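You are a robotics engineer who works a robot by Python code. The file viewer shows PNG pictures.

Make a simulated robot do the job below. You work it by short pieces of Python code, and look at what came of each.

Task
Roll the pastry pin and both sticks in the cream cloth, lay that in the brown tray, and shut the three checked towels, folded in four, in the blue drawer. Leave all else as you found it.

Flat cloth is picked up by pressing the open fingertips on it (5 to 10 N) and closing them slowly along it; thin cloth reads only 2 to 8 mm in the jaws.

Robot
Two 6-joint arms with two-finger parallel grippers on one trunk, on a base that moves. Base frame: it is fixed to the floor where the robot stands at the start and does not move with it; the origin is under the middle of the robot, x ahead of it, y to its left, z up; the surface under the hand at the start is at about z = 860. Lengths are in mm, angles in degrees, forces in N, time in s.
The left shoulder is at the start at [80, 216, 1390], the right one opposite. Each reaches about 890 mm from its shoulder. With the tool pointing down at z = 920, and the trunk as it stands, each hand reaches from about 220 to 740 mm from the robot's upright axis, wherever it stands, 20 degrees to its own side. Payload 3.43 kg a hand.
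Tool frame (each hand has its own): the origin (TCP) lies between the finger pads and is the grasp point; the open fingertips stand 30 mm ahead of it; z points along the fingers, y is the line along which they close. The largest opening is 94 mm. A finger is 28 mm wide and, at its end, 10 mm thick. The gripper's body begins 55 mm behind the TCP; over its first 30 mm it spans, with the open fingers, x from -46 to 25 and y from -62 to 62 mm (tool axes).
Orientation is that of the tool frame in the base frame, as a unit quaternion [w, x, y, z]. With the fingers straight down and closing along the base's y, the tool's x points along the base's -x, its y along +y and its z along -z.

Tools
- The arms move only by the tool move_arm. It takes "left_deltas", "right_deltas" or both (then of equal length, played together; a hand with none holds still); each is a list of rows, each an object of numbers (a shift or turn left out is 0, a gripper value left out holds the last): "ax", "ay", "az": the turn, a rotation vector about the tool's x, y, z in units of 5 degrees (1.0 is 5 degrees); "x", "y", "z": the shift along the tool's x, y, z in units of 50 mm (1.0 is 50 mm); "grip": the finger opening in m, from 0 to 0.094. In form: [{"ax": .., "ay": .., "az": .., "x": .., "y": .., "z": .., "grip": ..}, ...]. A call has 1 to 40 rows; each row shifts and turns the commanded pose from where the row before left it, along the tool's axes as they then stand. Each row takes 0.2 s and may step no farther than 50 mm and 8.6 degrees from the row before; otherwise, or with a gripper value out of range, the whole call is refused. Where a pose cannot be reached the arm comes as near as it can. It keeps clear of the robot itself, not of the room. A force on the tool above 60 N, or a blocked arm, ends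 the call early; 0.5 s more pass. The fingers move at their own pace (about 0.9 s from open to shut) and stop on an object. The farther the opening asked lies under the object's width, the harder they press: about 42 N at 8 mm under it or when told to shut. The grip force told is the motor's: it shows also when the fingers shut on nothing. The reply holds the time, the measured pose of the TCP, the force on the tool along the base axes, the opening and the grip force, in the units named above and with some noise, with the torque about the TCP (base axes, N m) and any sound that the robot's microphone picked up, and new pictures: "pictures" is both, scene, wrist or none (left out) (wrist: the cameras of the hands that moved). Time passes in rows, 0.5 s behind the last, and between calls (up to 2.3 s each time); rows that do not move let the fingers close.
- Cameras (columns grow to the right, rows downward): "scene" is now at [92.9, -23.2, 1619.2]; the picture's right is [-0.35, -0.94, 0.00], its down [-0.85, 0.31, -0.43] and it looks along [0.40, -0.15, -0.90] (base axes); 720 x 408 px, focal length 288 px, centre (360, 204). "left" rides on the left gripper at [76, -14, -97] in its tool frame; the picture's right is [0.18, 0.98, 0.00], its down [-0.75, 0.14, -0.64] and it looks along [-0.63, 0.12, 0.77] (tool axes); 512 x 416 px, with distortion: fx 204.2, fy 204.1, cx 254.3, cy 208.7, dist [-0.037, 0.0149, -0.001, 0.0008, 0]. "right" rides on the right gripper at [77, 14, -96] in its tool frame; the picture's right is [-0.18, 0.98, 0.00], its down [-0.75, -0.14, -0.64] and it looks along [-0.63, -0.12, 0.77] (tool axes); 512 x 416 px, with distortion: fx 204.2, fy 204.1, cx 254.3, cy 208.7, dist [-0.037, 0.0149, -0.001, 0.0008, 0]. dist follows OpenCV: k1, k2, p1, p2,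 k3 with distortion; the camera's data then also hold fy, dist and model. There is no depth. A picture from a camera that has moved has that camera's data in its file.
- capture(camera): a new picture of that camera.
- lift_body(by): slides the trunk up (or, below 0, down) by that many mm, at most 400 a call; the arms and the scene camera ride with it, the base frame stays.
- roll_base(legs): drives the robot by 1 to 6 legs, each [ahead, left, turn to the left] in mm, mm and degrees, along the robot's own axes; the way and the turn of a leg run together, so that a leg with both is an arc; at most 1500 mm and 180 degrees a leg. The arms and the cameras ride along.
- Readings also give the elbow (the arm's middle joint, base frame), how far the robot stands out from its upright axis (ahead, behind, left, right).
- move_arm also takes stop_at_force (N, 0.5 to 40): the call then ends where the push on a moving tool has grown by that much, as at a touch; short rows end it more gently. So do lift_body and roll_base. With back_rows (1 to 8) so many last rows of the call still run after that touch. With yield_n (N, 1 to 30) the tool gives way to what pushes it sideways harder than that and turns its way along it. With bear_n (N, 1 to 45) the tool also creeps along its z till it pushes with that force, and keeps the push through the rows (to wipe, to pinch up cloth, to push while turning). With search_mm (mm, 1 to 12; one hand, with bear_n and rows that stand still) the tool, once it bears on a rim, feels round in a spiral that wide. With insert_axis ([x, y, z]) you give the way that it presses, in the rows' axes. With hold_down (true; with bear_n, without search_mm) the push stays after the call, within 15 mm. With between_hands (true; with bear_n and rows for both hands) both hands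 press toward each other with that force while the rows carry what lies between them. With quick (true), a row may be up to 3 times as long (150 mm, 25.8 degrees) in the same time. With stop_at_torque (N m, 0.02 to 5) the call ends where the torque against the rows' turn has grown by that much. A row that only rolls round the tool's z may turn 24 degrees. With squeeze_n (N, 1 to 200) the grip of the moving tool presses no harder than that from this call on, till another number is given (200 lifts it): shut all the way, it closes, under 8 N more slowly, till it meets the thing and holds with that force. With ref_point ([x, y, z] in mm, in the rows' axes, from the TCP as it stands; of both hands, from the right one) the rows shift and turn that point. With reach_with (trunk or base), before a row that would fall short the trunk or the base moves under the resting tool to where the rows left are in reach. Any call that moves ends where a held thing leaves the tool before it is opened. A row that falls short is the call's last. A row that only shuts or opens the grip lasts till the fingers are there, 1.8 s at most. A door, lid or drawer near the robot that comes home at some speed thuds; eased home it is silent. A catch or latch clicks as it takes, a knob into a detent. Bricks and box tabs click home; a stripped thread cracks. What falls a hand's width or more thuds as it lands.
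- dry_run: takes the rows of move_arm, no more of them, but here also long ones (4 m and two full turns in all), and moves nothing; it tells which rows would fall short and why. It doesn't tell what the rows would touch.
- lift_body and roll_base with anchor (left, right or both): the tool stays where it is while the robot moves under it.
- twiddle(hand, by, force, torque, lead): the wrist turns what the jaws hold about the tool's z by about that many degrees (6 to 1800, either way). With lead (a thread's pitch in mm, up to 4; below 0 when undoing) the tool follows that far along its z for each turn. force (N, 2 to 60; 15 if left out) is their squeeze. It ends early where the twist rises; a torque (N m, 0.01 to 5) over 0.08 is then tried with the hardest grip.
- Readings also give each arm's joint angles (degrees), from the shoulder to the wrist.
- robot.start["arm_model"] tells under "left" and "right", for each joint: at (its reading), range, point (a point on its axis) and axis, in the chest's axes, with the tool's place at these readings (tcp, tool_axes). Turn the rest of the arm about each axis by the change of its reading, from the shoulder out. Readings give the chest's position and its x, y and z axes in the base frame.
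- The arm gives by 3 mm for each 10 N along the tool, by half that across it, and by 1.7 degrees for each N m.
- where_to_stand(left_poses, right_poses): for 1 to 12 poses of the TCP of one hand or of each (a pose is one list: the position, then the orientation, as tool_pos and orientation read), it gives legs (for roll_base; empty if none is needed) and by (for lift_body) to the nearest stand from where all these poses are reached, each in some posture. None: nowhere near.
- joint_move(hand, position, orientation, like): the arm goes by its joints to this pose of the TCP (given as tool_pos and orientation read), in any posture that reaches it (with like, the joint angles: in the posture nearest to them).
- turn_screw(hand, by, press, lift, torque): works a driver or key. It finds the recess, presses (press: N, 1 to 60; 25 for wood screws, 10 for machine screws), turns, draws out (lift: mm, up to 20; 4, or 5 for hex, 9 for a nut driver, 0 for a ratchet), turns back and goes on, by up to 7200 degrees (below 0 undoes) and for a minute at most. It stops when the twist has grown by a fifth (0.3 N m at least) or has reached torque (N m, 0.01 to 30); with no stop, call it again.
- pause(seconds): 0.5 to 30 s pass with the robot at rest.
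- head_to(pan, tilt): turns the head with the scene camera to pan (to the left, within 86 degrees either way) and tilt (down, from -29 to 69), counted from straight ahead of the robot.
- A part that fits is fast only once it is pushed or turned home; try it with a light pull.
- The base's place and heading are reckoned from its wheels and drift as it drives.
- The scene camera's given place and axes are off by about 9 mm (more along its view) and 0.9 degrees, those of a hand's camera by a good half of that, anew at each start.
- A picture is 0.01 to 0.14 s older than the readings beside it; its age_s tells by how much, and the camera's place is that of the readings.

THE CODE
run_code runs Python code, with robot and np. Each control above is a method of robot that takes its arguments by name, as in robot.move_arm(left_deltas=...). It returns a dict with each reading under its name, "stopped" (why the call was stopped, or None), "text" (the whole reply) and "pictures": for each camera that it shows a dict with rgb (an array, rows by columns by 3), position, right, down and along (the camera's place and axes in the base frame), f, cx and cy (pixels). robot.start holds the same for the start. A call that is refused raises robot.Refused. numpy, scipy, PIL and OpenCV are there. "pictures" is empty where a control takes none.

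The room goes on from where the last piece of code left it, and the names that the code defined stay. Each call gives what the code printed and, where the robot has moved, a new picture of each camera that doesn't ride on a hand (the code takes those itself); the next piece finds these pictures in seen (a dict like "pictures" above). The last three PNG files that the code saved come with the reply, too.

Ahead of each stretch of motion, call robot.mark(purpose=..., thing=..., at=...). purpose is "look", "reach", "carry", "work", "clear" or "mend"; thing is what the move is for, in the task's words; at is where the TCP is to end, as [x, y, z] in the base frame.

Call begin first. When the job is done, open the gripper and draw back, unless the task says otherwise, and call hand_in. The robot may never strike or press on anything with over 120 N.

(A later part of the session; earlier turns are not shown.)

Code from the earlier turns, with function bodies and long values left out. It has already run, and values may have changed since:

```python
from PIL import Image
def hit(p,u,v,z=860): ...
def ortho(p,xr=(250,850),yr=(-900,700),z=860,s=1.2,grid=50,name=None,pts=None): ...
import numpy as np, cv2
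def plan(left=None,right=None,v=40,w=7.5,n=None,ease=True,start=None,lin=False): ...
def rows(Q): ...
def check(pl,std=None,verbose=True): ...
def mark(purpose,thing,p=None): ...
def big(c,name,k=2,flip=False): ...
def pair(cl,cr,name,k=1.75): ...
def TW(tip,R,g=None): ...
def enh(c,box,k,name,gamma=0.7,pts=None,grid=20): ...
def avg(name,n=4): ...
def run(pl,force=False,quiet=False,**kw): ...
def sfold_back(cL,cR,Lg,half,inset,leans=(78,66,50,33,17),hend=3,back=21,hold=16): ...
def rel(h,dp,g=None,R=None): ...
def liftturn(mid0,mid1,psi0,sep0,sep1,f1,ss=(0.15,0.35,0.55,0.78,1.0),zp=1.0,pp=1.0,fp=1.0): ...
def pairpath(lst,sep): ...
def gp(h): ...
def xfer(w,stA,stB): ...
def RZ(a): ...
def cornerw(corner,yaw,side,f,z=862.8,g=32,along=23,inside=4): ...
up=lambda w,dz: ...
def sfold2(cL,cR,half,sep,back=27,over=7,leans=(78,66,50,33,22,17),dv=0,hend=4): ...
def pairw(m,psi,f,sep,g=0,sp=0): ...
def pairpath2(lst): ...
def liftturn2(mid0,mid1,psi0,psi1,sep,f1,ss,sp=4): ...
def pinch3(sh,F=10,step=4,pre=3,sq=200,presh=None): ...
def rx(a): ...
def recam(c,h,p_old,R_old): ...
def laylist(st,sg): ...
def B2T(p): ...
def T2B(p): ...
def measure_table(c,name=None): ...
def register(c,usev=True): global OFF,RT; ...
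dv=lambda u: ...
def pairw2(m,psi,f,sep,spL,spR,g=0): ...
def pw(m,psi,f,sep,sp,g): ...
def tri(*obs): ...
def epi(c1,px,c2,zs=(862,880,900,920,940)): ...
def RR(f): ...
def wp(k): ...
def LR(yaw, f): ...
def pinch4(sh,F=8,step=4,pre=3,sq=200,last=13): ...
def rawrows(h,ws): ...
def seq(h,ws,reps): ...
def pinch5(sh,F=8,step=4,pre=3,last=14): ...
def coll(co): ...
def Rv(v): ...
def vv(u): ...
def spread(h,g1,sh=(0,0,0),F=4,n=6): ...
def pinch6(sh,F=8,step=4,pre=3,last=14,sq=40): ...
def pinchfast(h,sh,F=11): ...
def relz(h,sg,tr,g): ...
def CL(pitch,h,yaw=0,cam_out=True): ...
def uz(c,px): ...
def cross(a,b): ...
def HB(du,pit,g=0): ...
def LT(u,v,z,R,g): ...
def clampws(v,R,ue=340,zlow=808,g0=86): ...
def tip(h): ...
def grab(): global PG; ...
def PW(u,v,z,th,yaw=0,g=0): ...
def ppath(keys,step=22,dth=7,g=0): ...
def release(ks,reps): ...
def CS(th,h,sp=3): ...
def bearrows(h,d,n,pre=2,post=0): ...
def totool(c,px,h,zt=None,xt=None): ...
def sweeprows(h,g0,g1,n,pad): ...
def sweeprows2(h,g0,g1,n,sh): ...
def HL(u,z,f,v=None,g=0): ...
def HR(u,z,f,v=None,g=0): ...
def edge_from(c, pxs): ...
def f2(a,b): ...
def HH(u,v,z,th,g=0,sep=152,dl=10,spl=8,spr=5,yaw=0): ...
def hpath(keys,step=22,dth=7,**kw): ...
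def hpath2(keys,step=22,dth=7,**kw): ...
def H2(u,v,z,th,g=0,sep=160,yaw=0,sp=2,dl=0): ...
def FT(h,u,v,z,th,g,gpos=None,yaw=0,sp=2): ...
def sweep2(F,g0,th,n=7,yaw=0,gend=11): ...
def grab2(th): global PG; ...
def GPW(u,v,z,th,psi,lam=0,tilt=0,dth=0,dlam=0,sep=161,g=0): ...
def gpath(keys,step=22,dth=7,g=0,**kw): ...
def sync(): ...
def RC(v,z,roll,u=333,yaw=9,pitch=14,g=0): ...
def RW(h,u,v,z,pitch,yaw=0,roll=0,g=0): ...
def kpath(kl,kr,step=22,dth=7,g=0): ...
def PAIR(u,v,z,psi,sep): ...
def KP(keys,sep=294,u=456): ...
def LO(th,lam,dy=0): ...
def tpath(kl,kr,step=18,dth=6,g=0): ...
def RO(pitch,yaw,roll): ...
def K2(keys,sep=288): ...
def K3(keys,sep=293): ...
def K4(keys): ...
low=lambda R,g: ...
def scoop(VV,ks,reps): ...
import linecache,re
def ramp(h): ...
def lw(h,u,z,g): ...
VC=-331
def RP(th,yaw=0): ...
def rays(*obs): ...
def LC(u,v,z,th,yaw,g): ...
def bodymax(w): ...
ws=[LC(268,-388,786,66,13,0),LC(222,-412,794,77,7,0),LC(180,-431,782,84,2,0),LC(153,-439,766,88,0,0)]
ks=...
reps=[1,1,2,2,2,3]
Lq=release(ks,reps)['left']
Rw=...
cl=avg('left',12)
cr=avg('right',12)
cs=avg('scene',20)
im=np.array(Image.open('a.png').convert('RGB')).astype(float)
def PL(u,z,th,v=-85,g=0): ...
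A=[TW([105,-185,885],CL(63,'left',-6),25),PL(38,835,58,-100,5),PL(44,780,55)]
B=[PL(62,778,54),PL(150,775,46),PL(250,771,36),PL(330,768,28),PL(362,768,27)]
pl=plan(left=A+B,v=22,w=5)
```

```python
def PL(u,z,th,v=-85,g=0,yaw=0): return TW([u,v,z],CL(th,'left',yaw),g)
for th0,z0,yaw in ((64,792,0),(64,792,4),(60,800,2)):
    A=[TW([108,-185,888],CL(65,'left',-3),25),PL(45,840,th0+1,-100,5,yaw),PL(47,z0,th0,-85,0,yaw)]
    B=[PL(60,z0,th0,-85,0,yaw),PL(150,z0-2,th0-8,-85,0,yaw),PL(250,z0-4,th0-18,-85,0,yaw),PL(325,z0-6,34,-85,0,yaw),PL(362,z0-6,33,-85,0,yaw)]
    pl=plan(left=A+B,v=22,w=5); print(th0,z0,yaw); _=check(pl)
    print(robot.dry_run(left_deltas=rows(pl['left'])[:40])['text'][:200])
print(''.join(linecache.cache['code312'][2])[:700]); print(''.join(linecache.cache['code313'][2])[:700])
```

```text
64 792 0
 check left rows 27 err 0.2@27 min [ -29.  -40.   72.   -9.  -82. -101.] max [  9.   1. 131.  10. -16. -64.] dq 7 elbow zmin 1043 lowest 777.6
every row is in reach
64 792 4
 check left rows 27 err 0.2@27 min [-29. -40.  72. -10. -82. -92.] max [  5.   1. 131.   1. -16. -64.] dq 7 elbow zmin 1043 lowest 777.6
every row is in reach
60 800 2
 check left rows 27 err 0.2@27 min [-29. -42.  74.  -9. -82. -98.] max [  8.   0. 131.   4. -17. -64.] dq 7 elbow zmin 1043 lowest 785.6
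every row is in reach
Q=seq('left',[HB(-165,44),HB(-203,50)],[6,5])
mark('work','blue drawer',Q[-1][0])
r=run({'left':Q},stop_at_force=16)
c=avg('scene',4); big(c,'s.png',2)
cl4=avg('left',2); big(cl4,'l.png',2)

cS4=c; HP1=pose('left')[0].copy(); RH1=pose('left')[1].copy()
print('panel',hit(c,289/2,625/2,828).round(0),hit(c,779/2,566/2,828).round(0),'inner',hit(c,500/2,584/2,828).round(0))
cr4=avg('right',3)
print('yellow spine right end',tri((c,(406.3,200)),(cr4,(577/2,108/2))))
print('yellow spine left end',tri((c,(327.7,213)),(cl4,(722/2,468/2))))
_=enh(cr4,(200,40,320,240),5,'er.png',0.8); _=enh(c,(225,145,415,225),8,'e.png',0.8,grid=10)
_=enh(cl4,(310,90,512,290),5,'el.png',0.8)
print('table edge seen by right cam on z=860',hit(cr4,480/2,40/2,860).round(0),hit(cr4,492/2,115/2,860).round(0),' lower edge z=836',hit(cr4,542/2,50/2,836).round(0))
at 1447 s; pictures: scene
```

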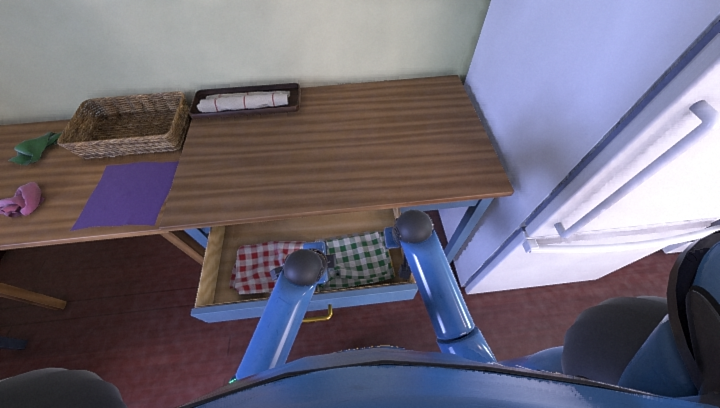

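```python
Z=788; YW=3
A=[TW([112,-190,890],CL(65,'left',-3),25),PL(46,845,65,-105,5,YW),PL(46,Z,64,-85,0,YW)]
mark('reach','blue drawer',list(np.round(A[-1][0])))
r=run(plan(left=A,v=20,w=5))
cl=avg('left',8); cs=avg('scene',16); big(cl,'l.png',2)
_=ortho(cs,(0,400),(-540,160),z=742,s=2,grid=50,name='a.png')
im=np.array(Image.open('a.png').convert('RGB')).astype(float); Image.fromarray((np.clip(im/np.percentile(im,98),0,1)**0.8*255).astype(np.uint8)).save('a.png')
```

```text
check left rows 15 err 0.2@15 min [-29. -40. 117.  -9. -82. -94.] max [  7. -14. 131.   2. -53. -64.] dq 4 elbow zmin 1046 lowest 783.6
left p [ 33.  -85.4 815.4] z [ 0.43  0.03 -0.9 ] y [0.9  0.05 0.43] w 0.0 gf 29.2 F [ 1.6 -1.5  1.1] q [  6 -38 117   1 -53 -94]
right p [ 178.9 -461.6  923.1] z [ 0.3  -0.   -0.95] y [ 0.  1. -0.] w 43.9 gf 0.2 F [-2.2  0.7 -3.5] q [-15  -9 119  -5 -93  14]
stand [-246.8 -318.9   -0.  1406.6] t 1450.9 stopped None ["left joints allow a turn about the tool's z of: [70.0, -260.0]"]
at 1451 s; pictures: scene, l.png, a.png
```

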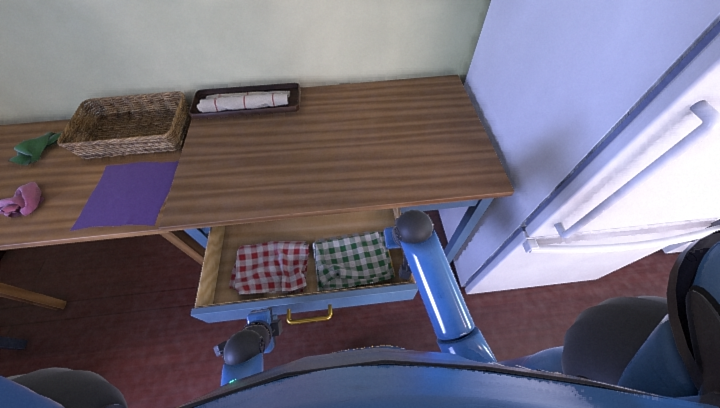

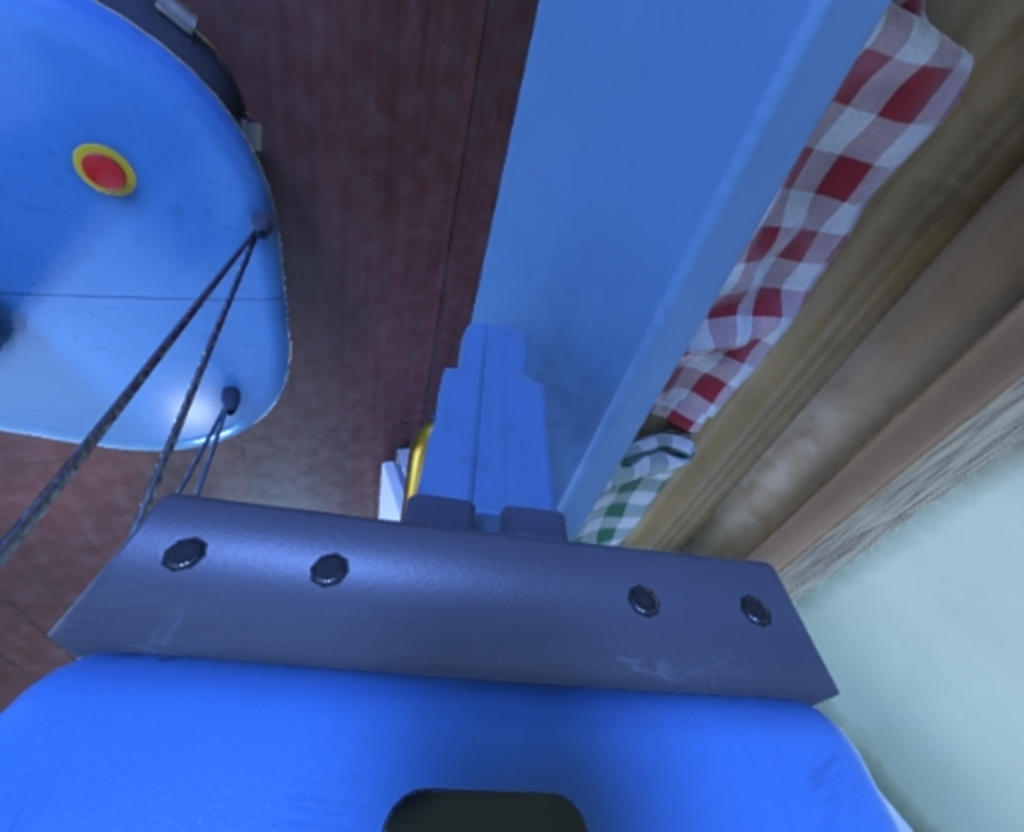

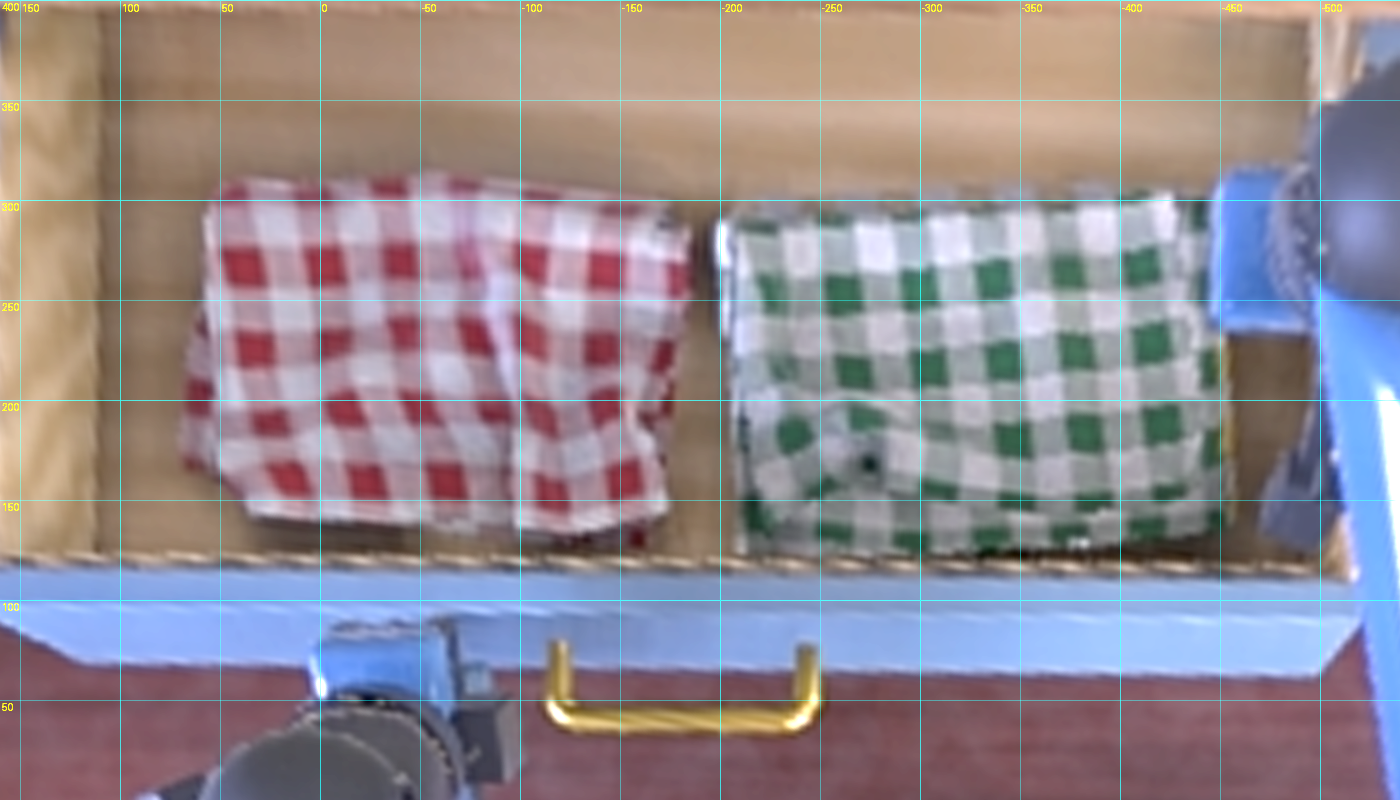

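```python
B=[PL(62,Z,64,-85,0,YW),PL(150,Z,56,-85,0,YW),PL(250,Z-1,45,-85,0,YW),PL(330,Z-2,34,-85,0,YW)]
mark('work','blue drawer',list(np.round(PL(358,Z-2,33,-85,0,YW)[0])))
pl=plan(left=B,v=10,w=3); print(len(pl['left']))
r=run(pl); print(r['text'][-300:])
cl=avg('left',4); cs=avg('scene',8); big(cl,'l.png',2); _=enh(cs,(170,170,450,330),4,'c.png',0.9); print(tip('left'))
```

```text
30
 check left rows 29 err 0.2@24 min [  2. -38.  78.  -4. -54. -94.] max [  6.  -5. 117.   2. -18. -85.] dq 2 elbow zmin 1042 lowest 777.7
left p [298.1 -87.5 801.2] z [ 0.82  0.03 -0.57] y [0.57 0.03 0.82] w 0.0 gf 29.6 F [-12.1  -2.2  -2.8] q [  2  -5  79  -1 -18 -89]
right p [ 177.8 -461.9  923.7] z [ 0.3  -0.   -0.95] y [ 0.  1. -0.] w 43.9 gf 0.0 F [-1.9  0.6 -3.2] q [-15  -9 119  -5 -93  14]
stand [-248.6 -319.4   -0.  1406.6] t 1456.9 stopped None ["left joints allow a turn about the tool's z of: [80.0, -260.0]"]
.0, -260.0]
trunk travel left (down, up): [-738.0, 102.0]
robot x, y, heading: [-188.0, -340.7, 6.6]
stands out: [580.0, 400.0, 360.0, 370.0]
chest position: [-191.0, -337.8, 1406.6]
chest axes: [[0.9929, 0.119, 0.0013], [-0.119, 0.9929, 0.0003], [-0.0012, -0.0005, 1.0]]
head pan, tilt: [-8.1, 57.1]
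[322.7453629  -86.50294838 784.17757896]
at 1457 s; pictures: scene, l.png, c.png
```

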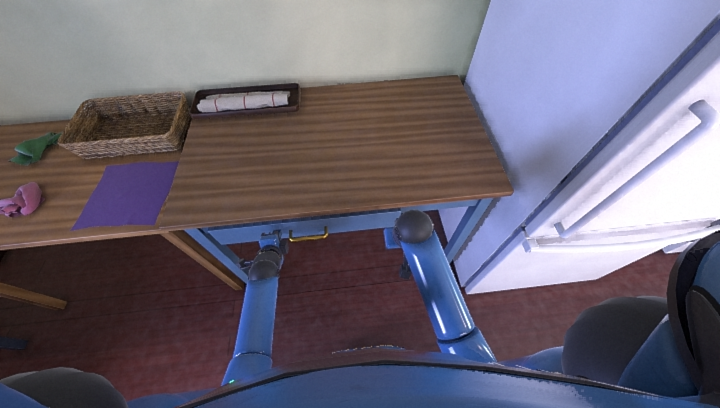

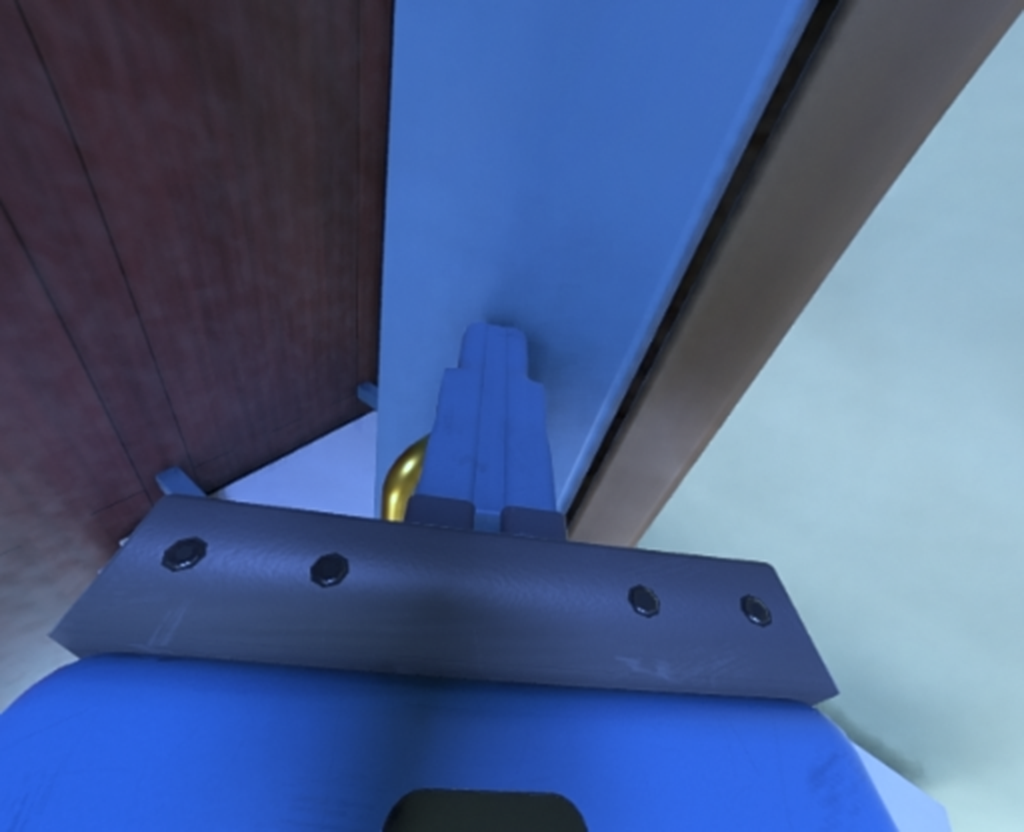

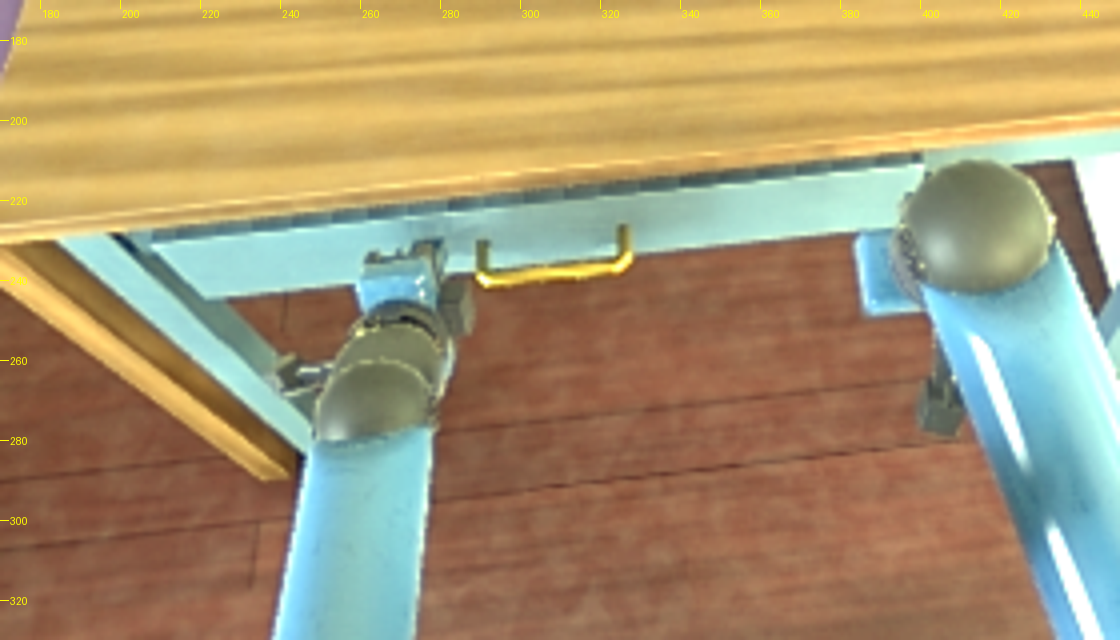

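```python
r=run({'left':seq('left',[PL(354,Z-2,33,-85,0,YW),PL(378,Z-2,32,-85,0,YW)],[6,10])},stop_at_force=12)
print(r['text'][:200]); print(r['text'][-400:]); print(tip('left'))
cl=avg('left',4); cs=avg('scene',10); big(cl,'l.png',2); _=enh(cs,(170,170,450,330),4,'c.png',0.9)
```

```text
check left rows 16 err 0.1@6 min [  1.  -5.  68.  -6. -18. -88.] max [  2.   3.  79.  -1. -13. -83.] dq 1 elbow zmin 1043 lowest 775.9
left p [331.1 -88.3 799. ] z [ 0.83  0.03 -0.55] y [0.55 0.02 0.83] w 0.0 gf 29.3 F [-4.8  1.7 -0.4] q [  1   0  72  -3 -16 -86]
right p [ 178.9 -461.3  923.1] z [ 0.3  -0.   -0.95] y [ 0.  1. -0.] w 43.9 gf 0.1 F [-1.7  0.7 -3.1] q [-15  -9 119  -5 -93  14]
stand [-247.5 -319.    -0.  1406.6] t 1459.7 stopped stopped in row 11 (left hand): the force on the tool changed by as much as was asked; the commanded pose now lies on the row's line, as far along as the tool got ["left joints allow a turn about the tool's z of: [90.0, -260.0]", 'heard: thud', "stopped in row 11 (left hand): the force on the tool changed by as much as was asked; the commanded pose now lies on the row's line, as far along as the tool got"]
clock: 1459.7
left_tool_pos: [357.0, -39.3, 799.0]
left_orientation: [0.307, 0.571, 0.671, 0.361]
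left_ft_force: [-5.0, 1.1, -0.4]
left_moment: [0.02, -0.13, 0.02]
left_width: 0.0
left_gripper_force: 
ing: [-187.5, -340.4, 6.6]
stands out: [610.0, 400.0, 360.0, 370.0]
chest position: [-190.0, -337.3, 1406.6]
chest axes: [[0.9929, 0.119, 0.0009], [-0.119, 0.9929, 0.0002], [-0.0008, -0.0003, 1.0]]
head pan, tilt: [-8.1, 57.1]
heard: thud
stopped in row 11 (left hand): the force on the tool changed by as much as was asked; the commanded pose now lies on the row's line, as far along as the tool got
[356.10560382 -87.28925444 782.46272975]
at 1460 s; pictures: scene, l.png, c.png
```

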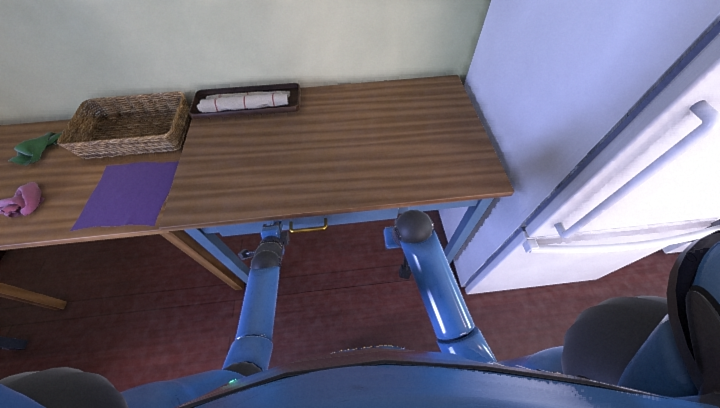

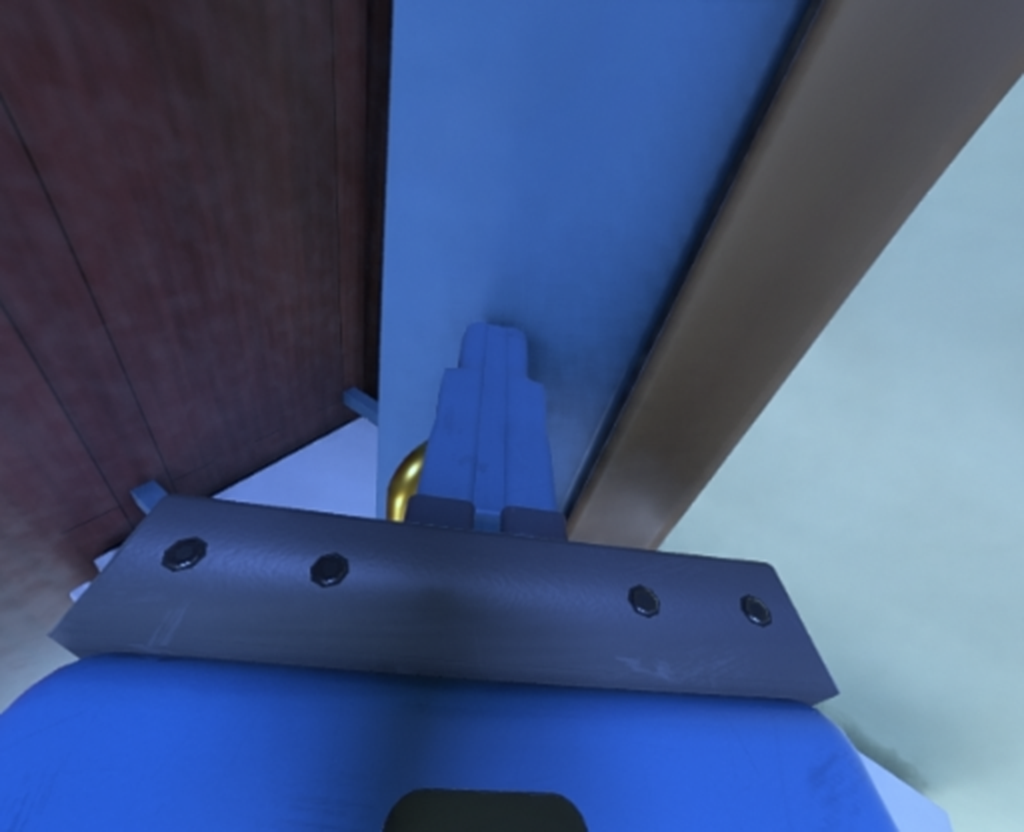

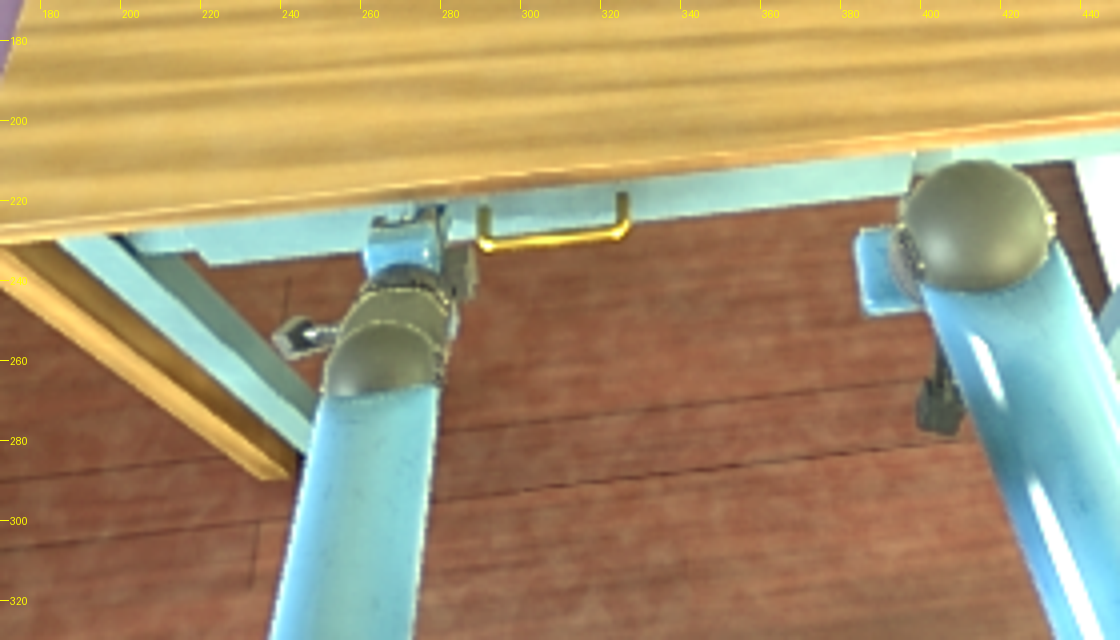

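```python
sync()
ws=[PL(315,792,35,-83,0,YW),PL(255,830,45,-75,40,YW),PL(205,890,60,-65,70,YW)]
mark('clear','blue drawer',list(np.round(ws[-1][0])))
r=run(plan(left=ws,v=20,w=5))
cl=avg('left',6); cr=avg('right',6); cs=avg('scene',16); pair(cl,cr,'p.png')
Image.fromarray(cs['rgb']).resize((1440,816),Image.LANCZOS).save('s.png')
s0=robot.start['pictures']['scene']['rgb']; Image.fromarray(s0).resize((1440,816),Image.LANCZOS).save('s0.png')
print('bar',[hit(cs,*p,775).round().tolist() for p in ((295,231),(322,228.5))])
```

```text
check left rows 12 err 0.1@1 min [  1. -16.  72.  -3. -75. -94.] max [  7.  -0. 120.   2. -16. -86.] dq 8 elbow zmin 1043 lowest 774.1
left p [191.6 -65.4 915.8] z [ 0.5   0.03 -0.86] y [0.86 0.05 0.5 ] w 70.3 gf 0.1 F [-0.4 -0.3 -3.6] q [  7 -15 120   2 -75 -94]
right p [ 179.1 -461.4  922.9] z [ 0.3  -0.   -0.95] y [ 0.  1. -0.] w 43.9 gf 0.0 F [-0.7  0.8 -3.3] q [-15  -9 119  -5 -93  14]
stand [-246.9 -318.9   -0.  1406.6] t 1462.5 stopped None ["left joints allow a turn about the tool's z of: [70.0, -260.0]"]
bar [[326.0, -144.0, 775.0], [323.0, -236.0, 775.0]]
at 1463 s; pictures: scene, p.png, s.png, s0.png
```

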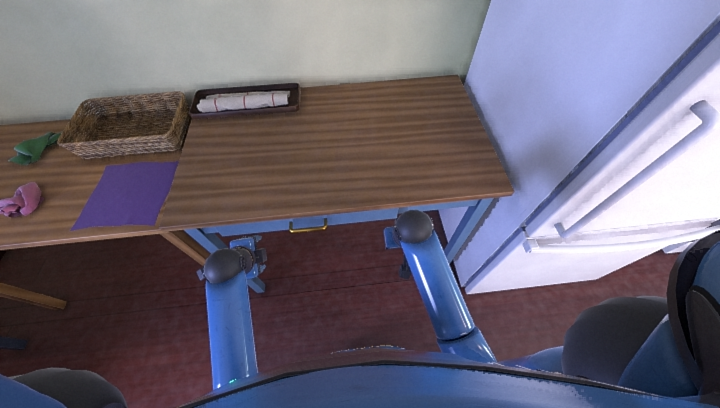

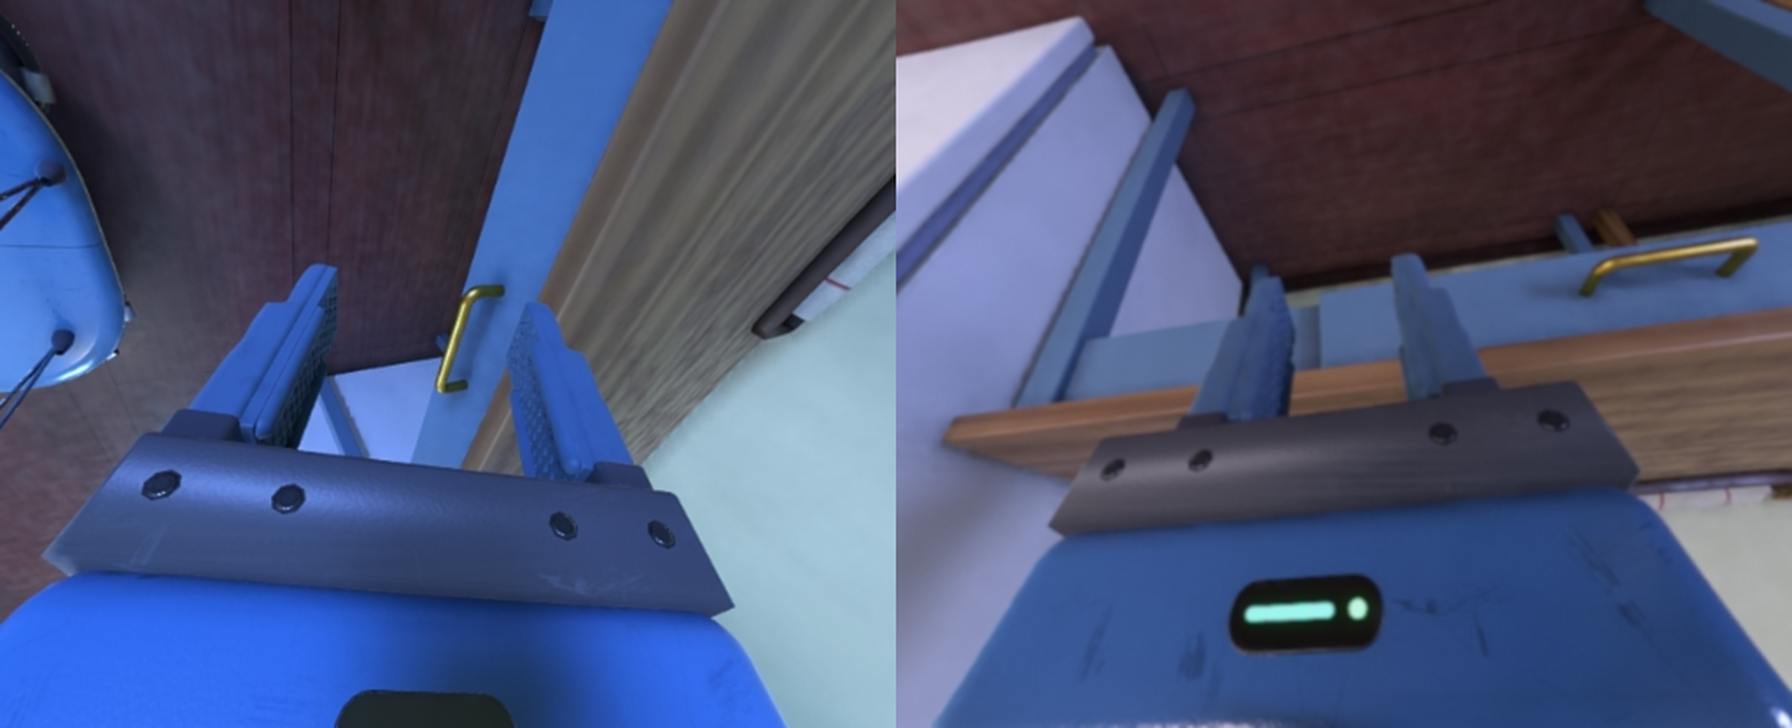

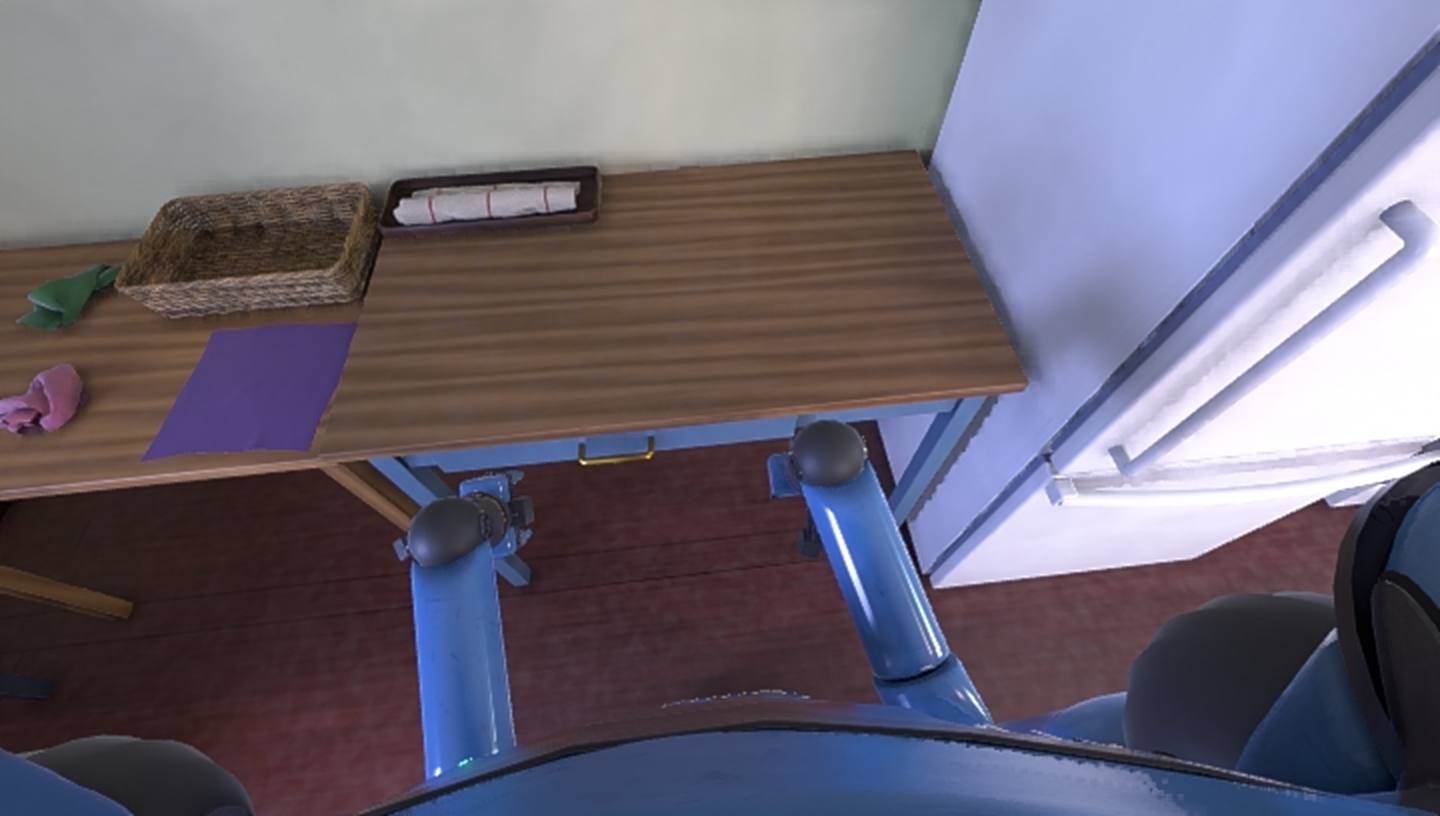

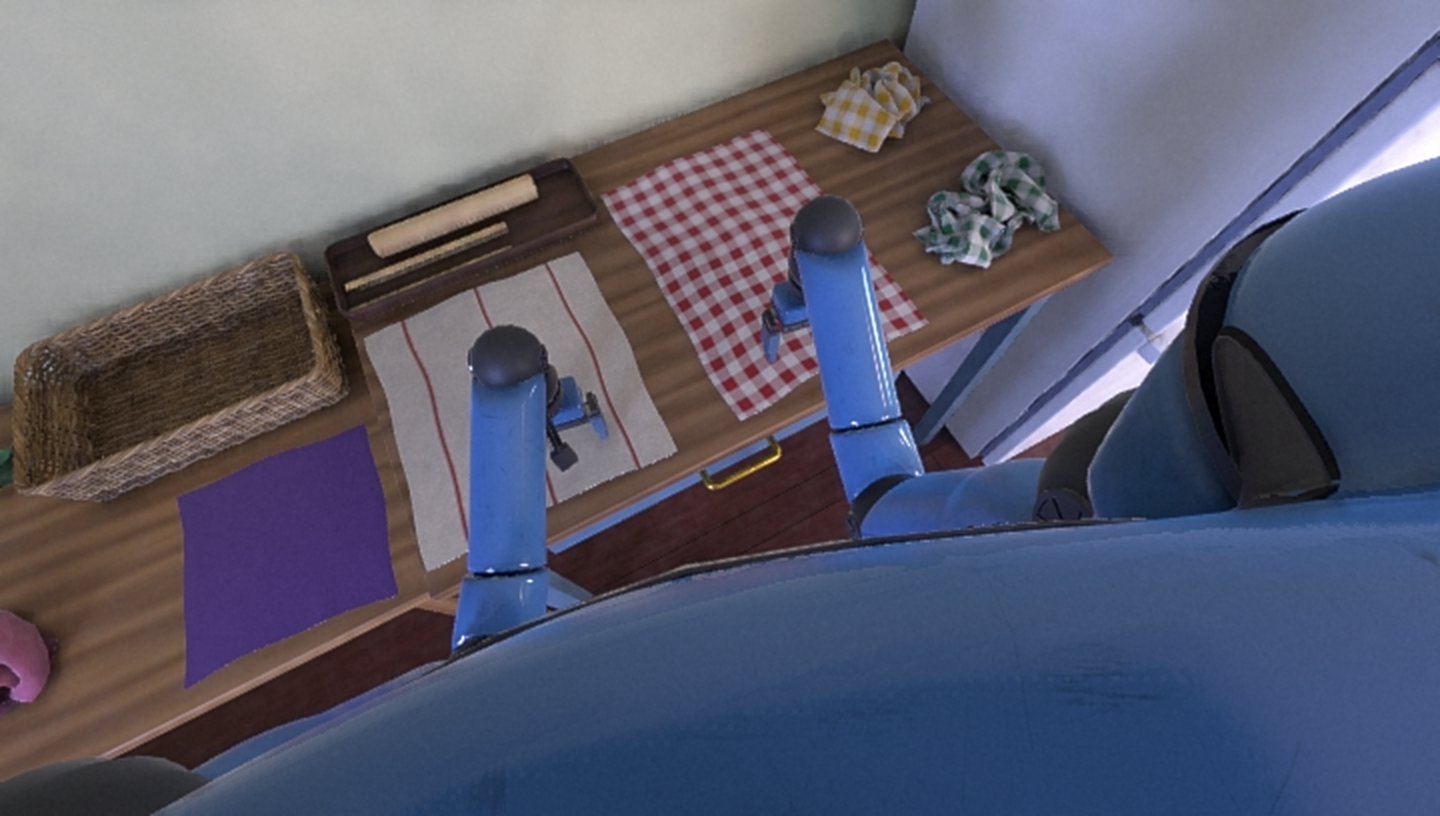

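Request:
hand_in()

```text
Handed in.
```

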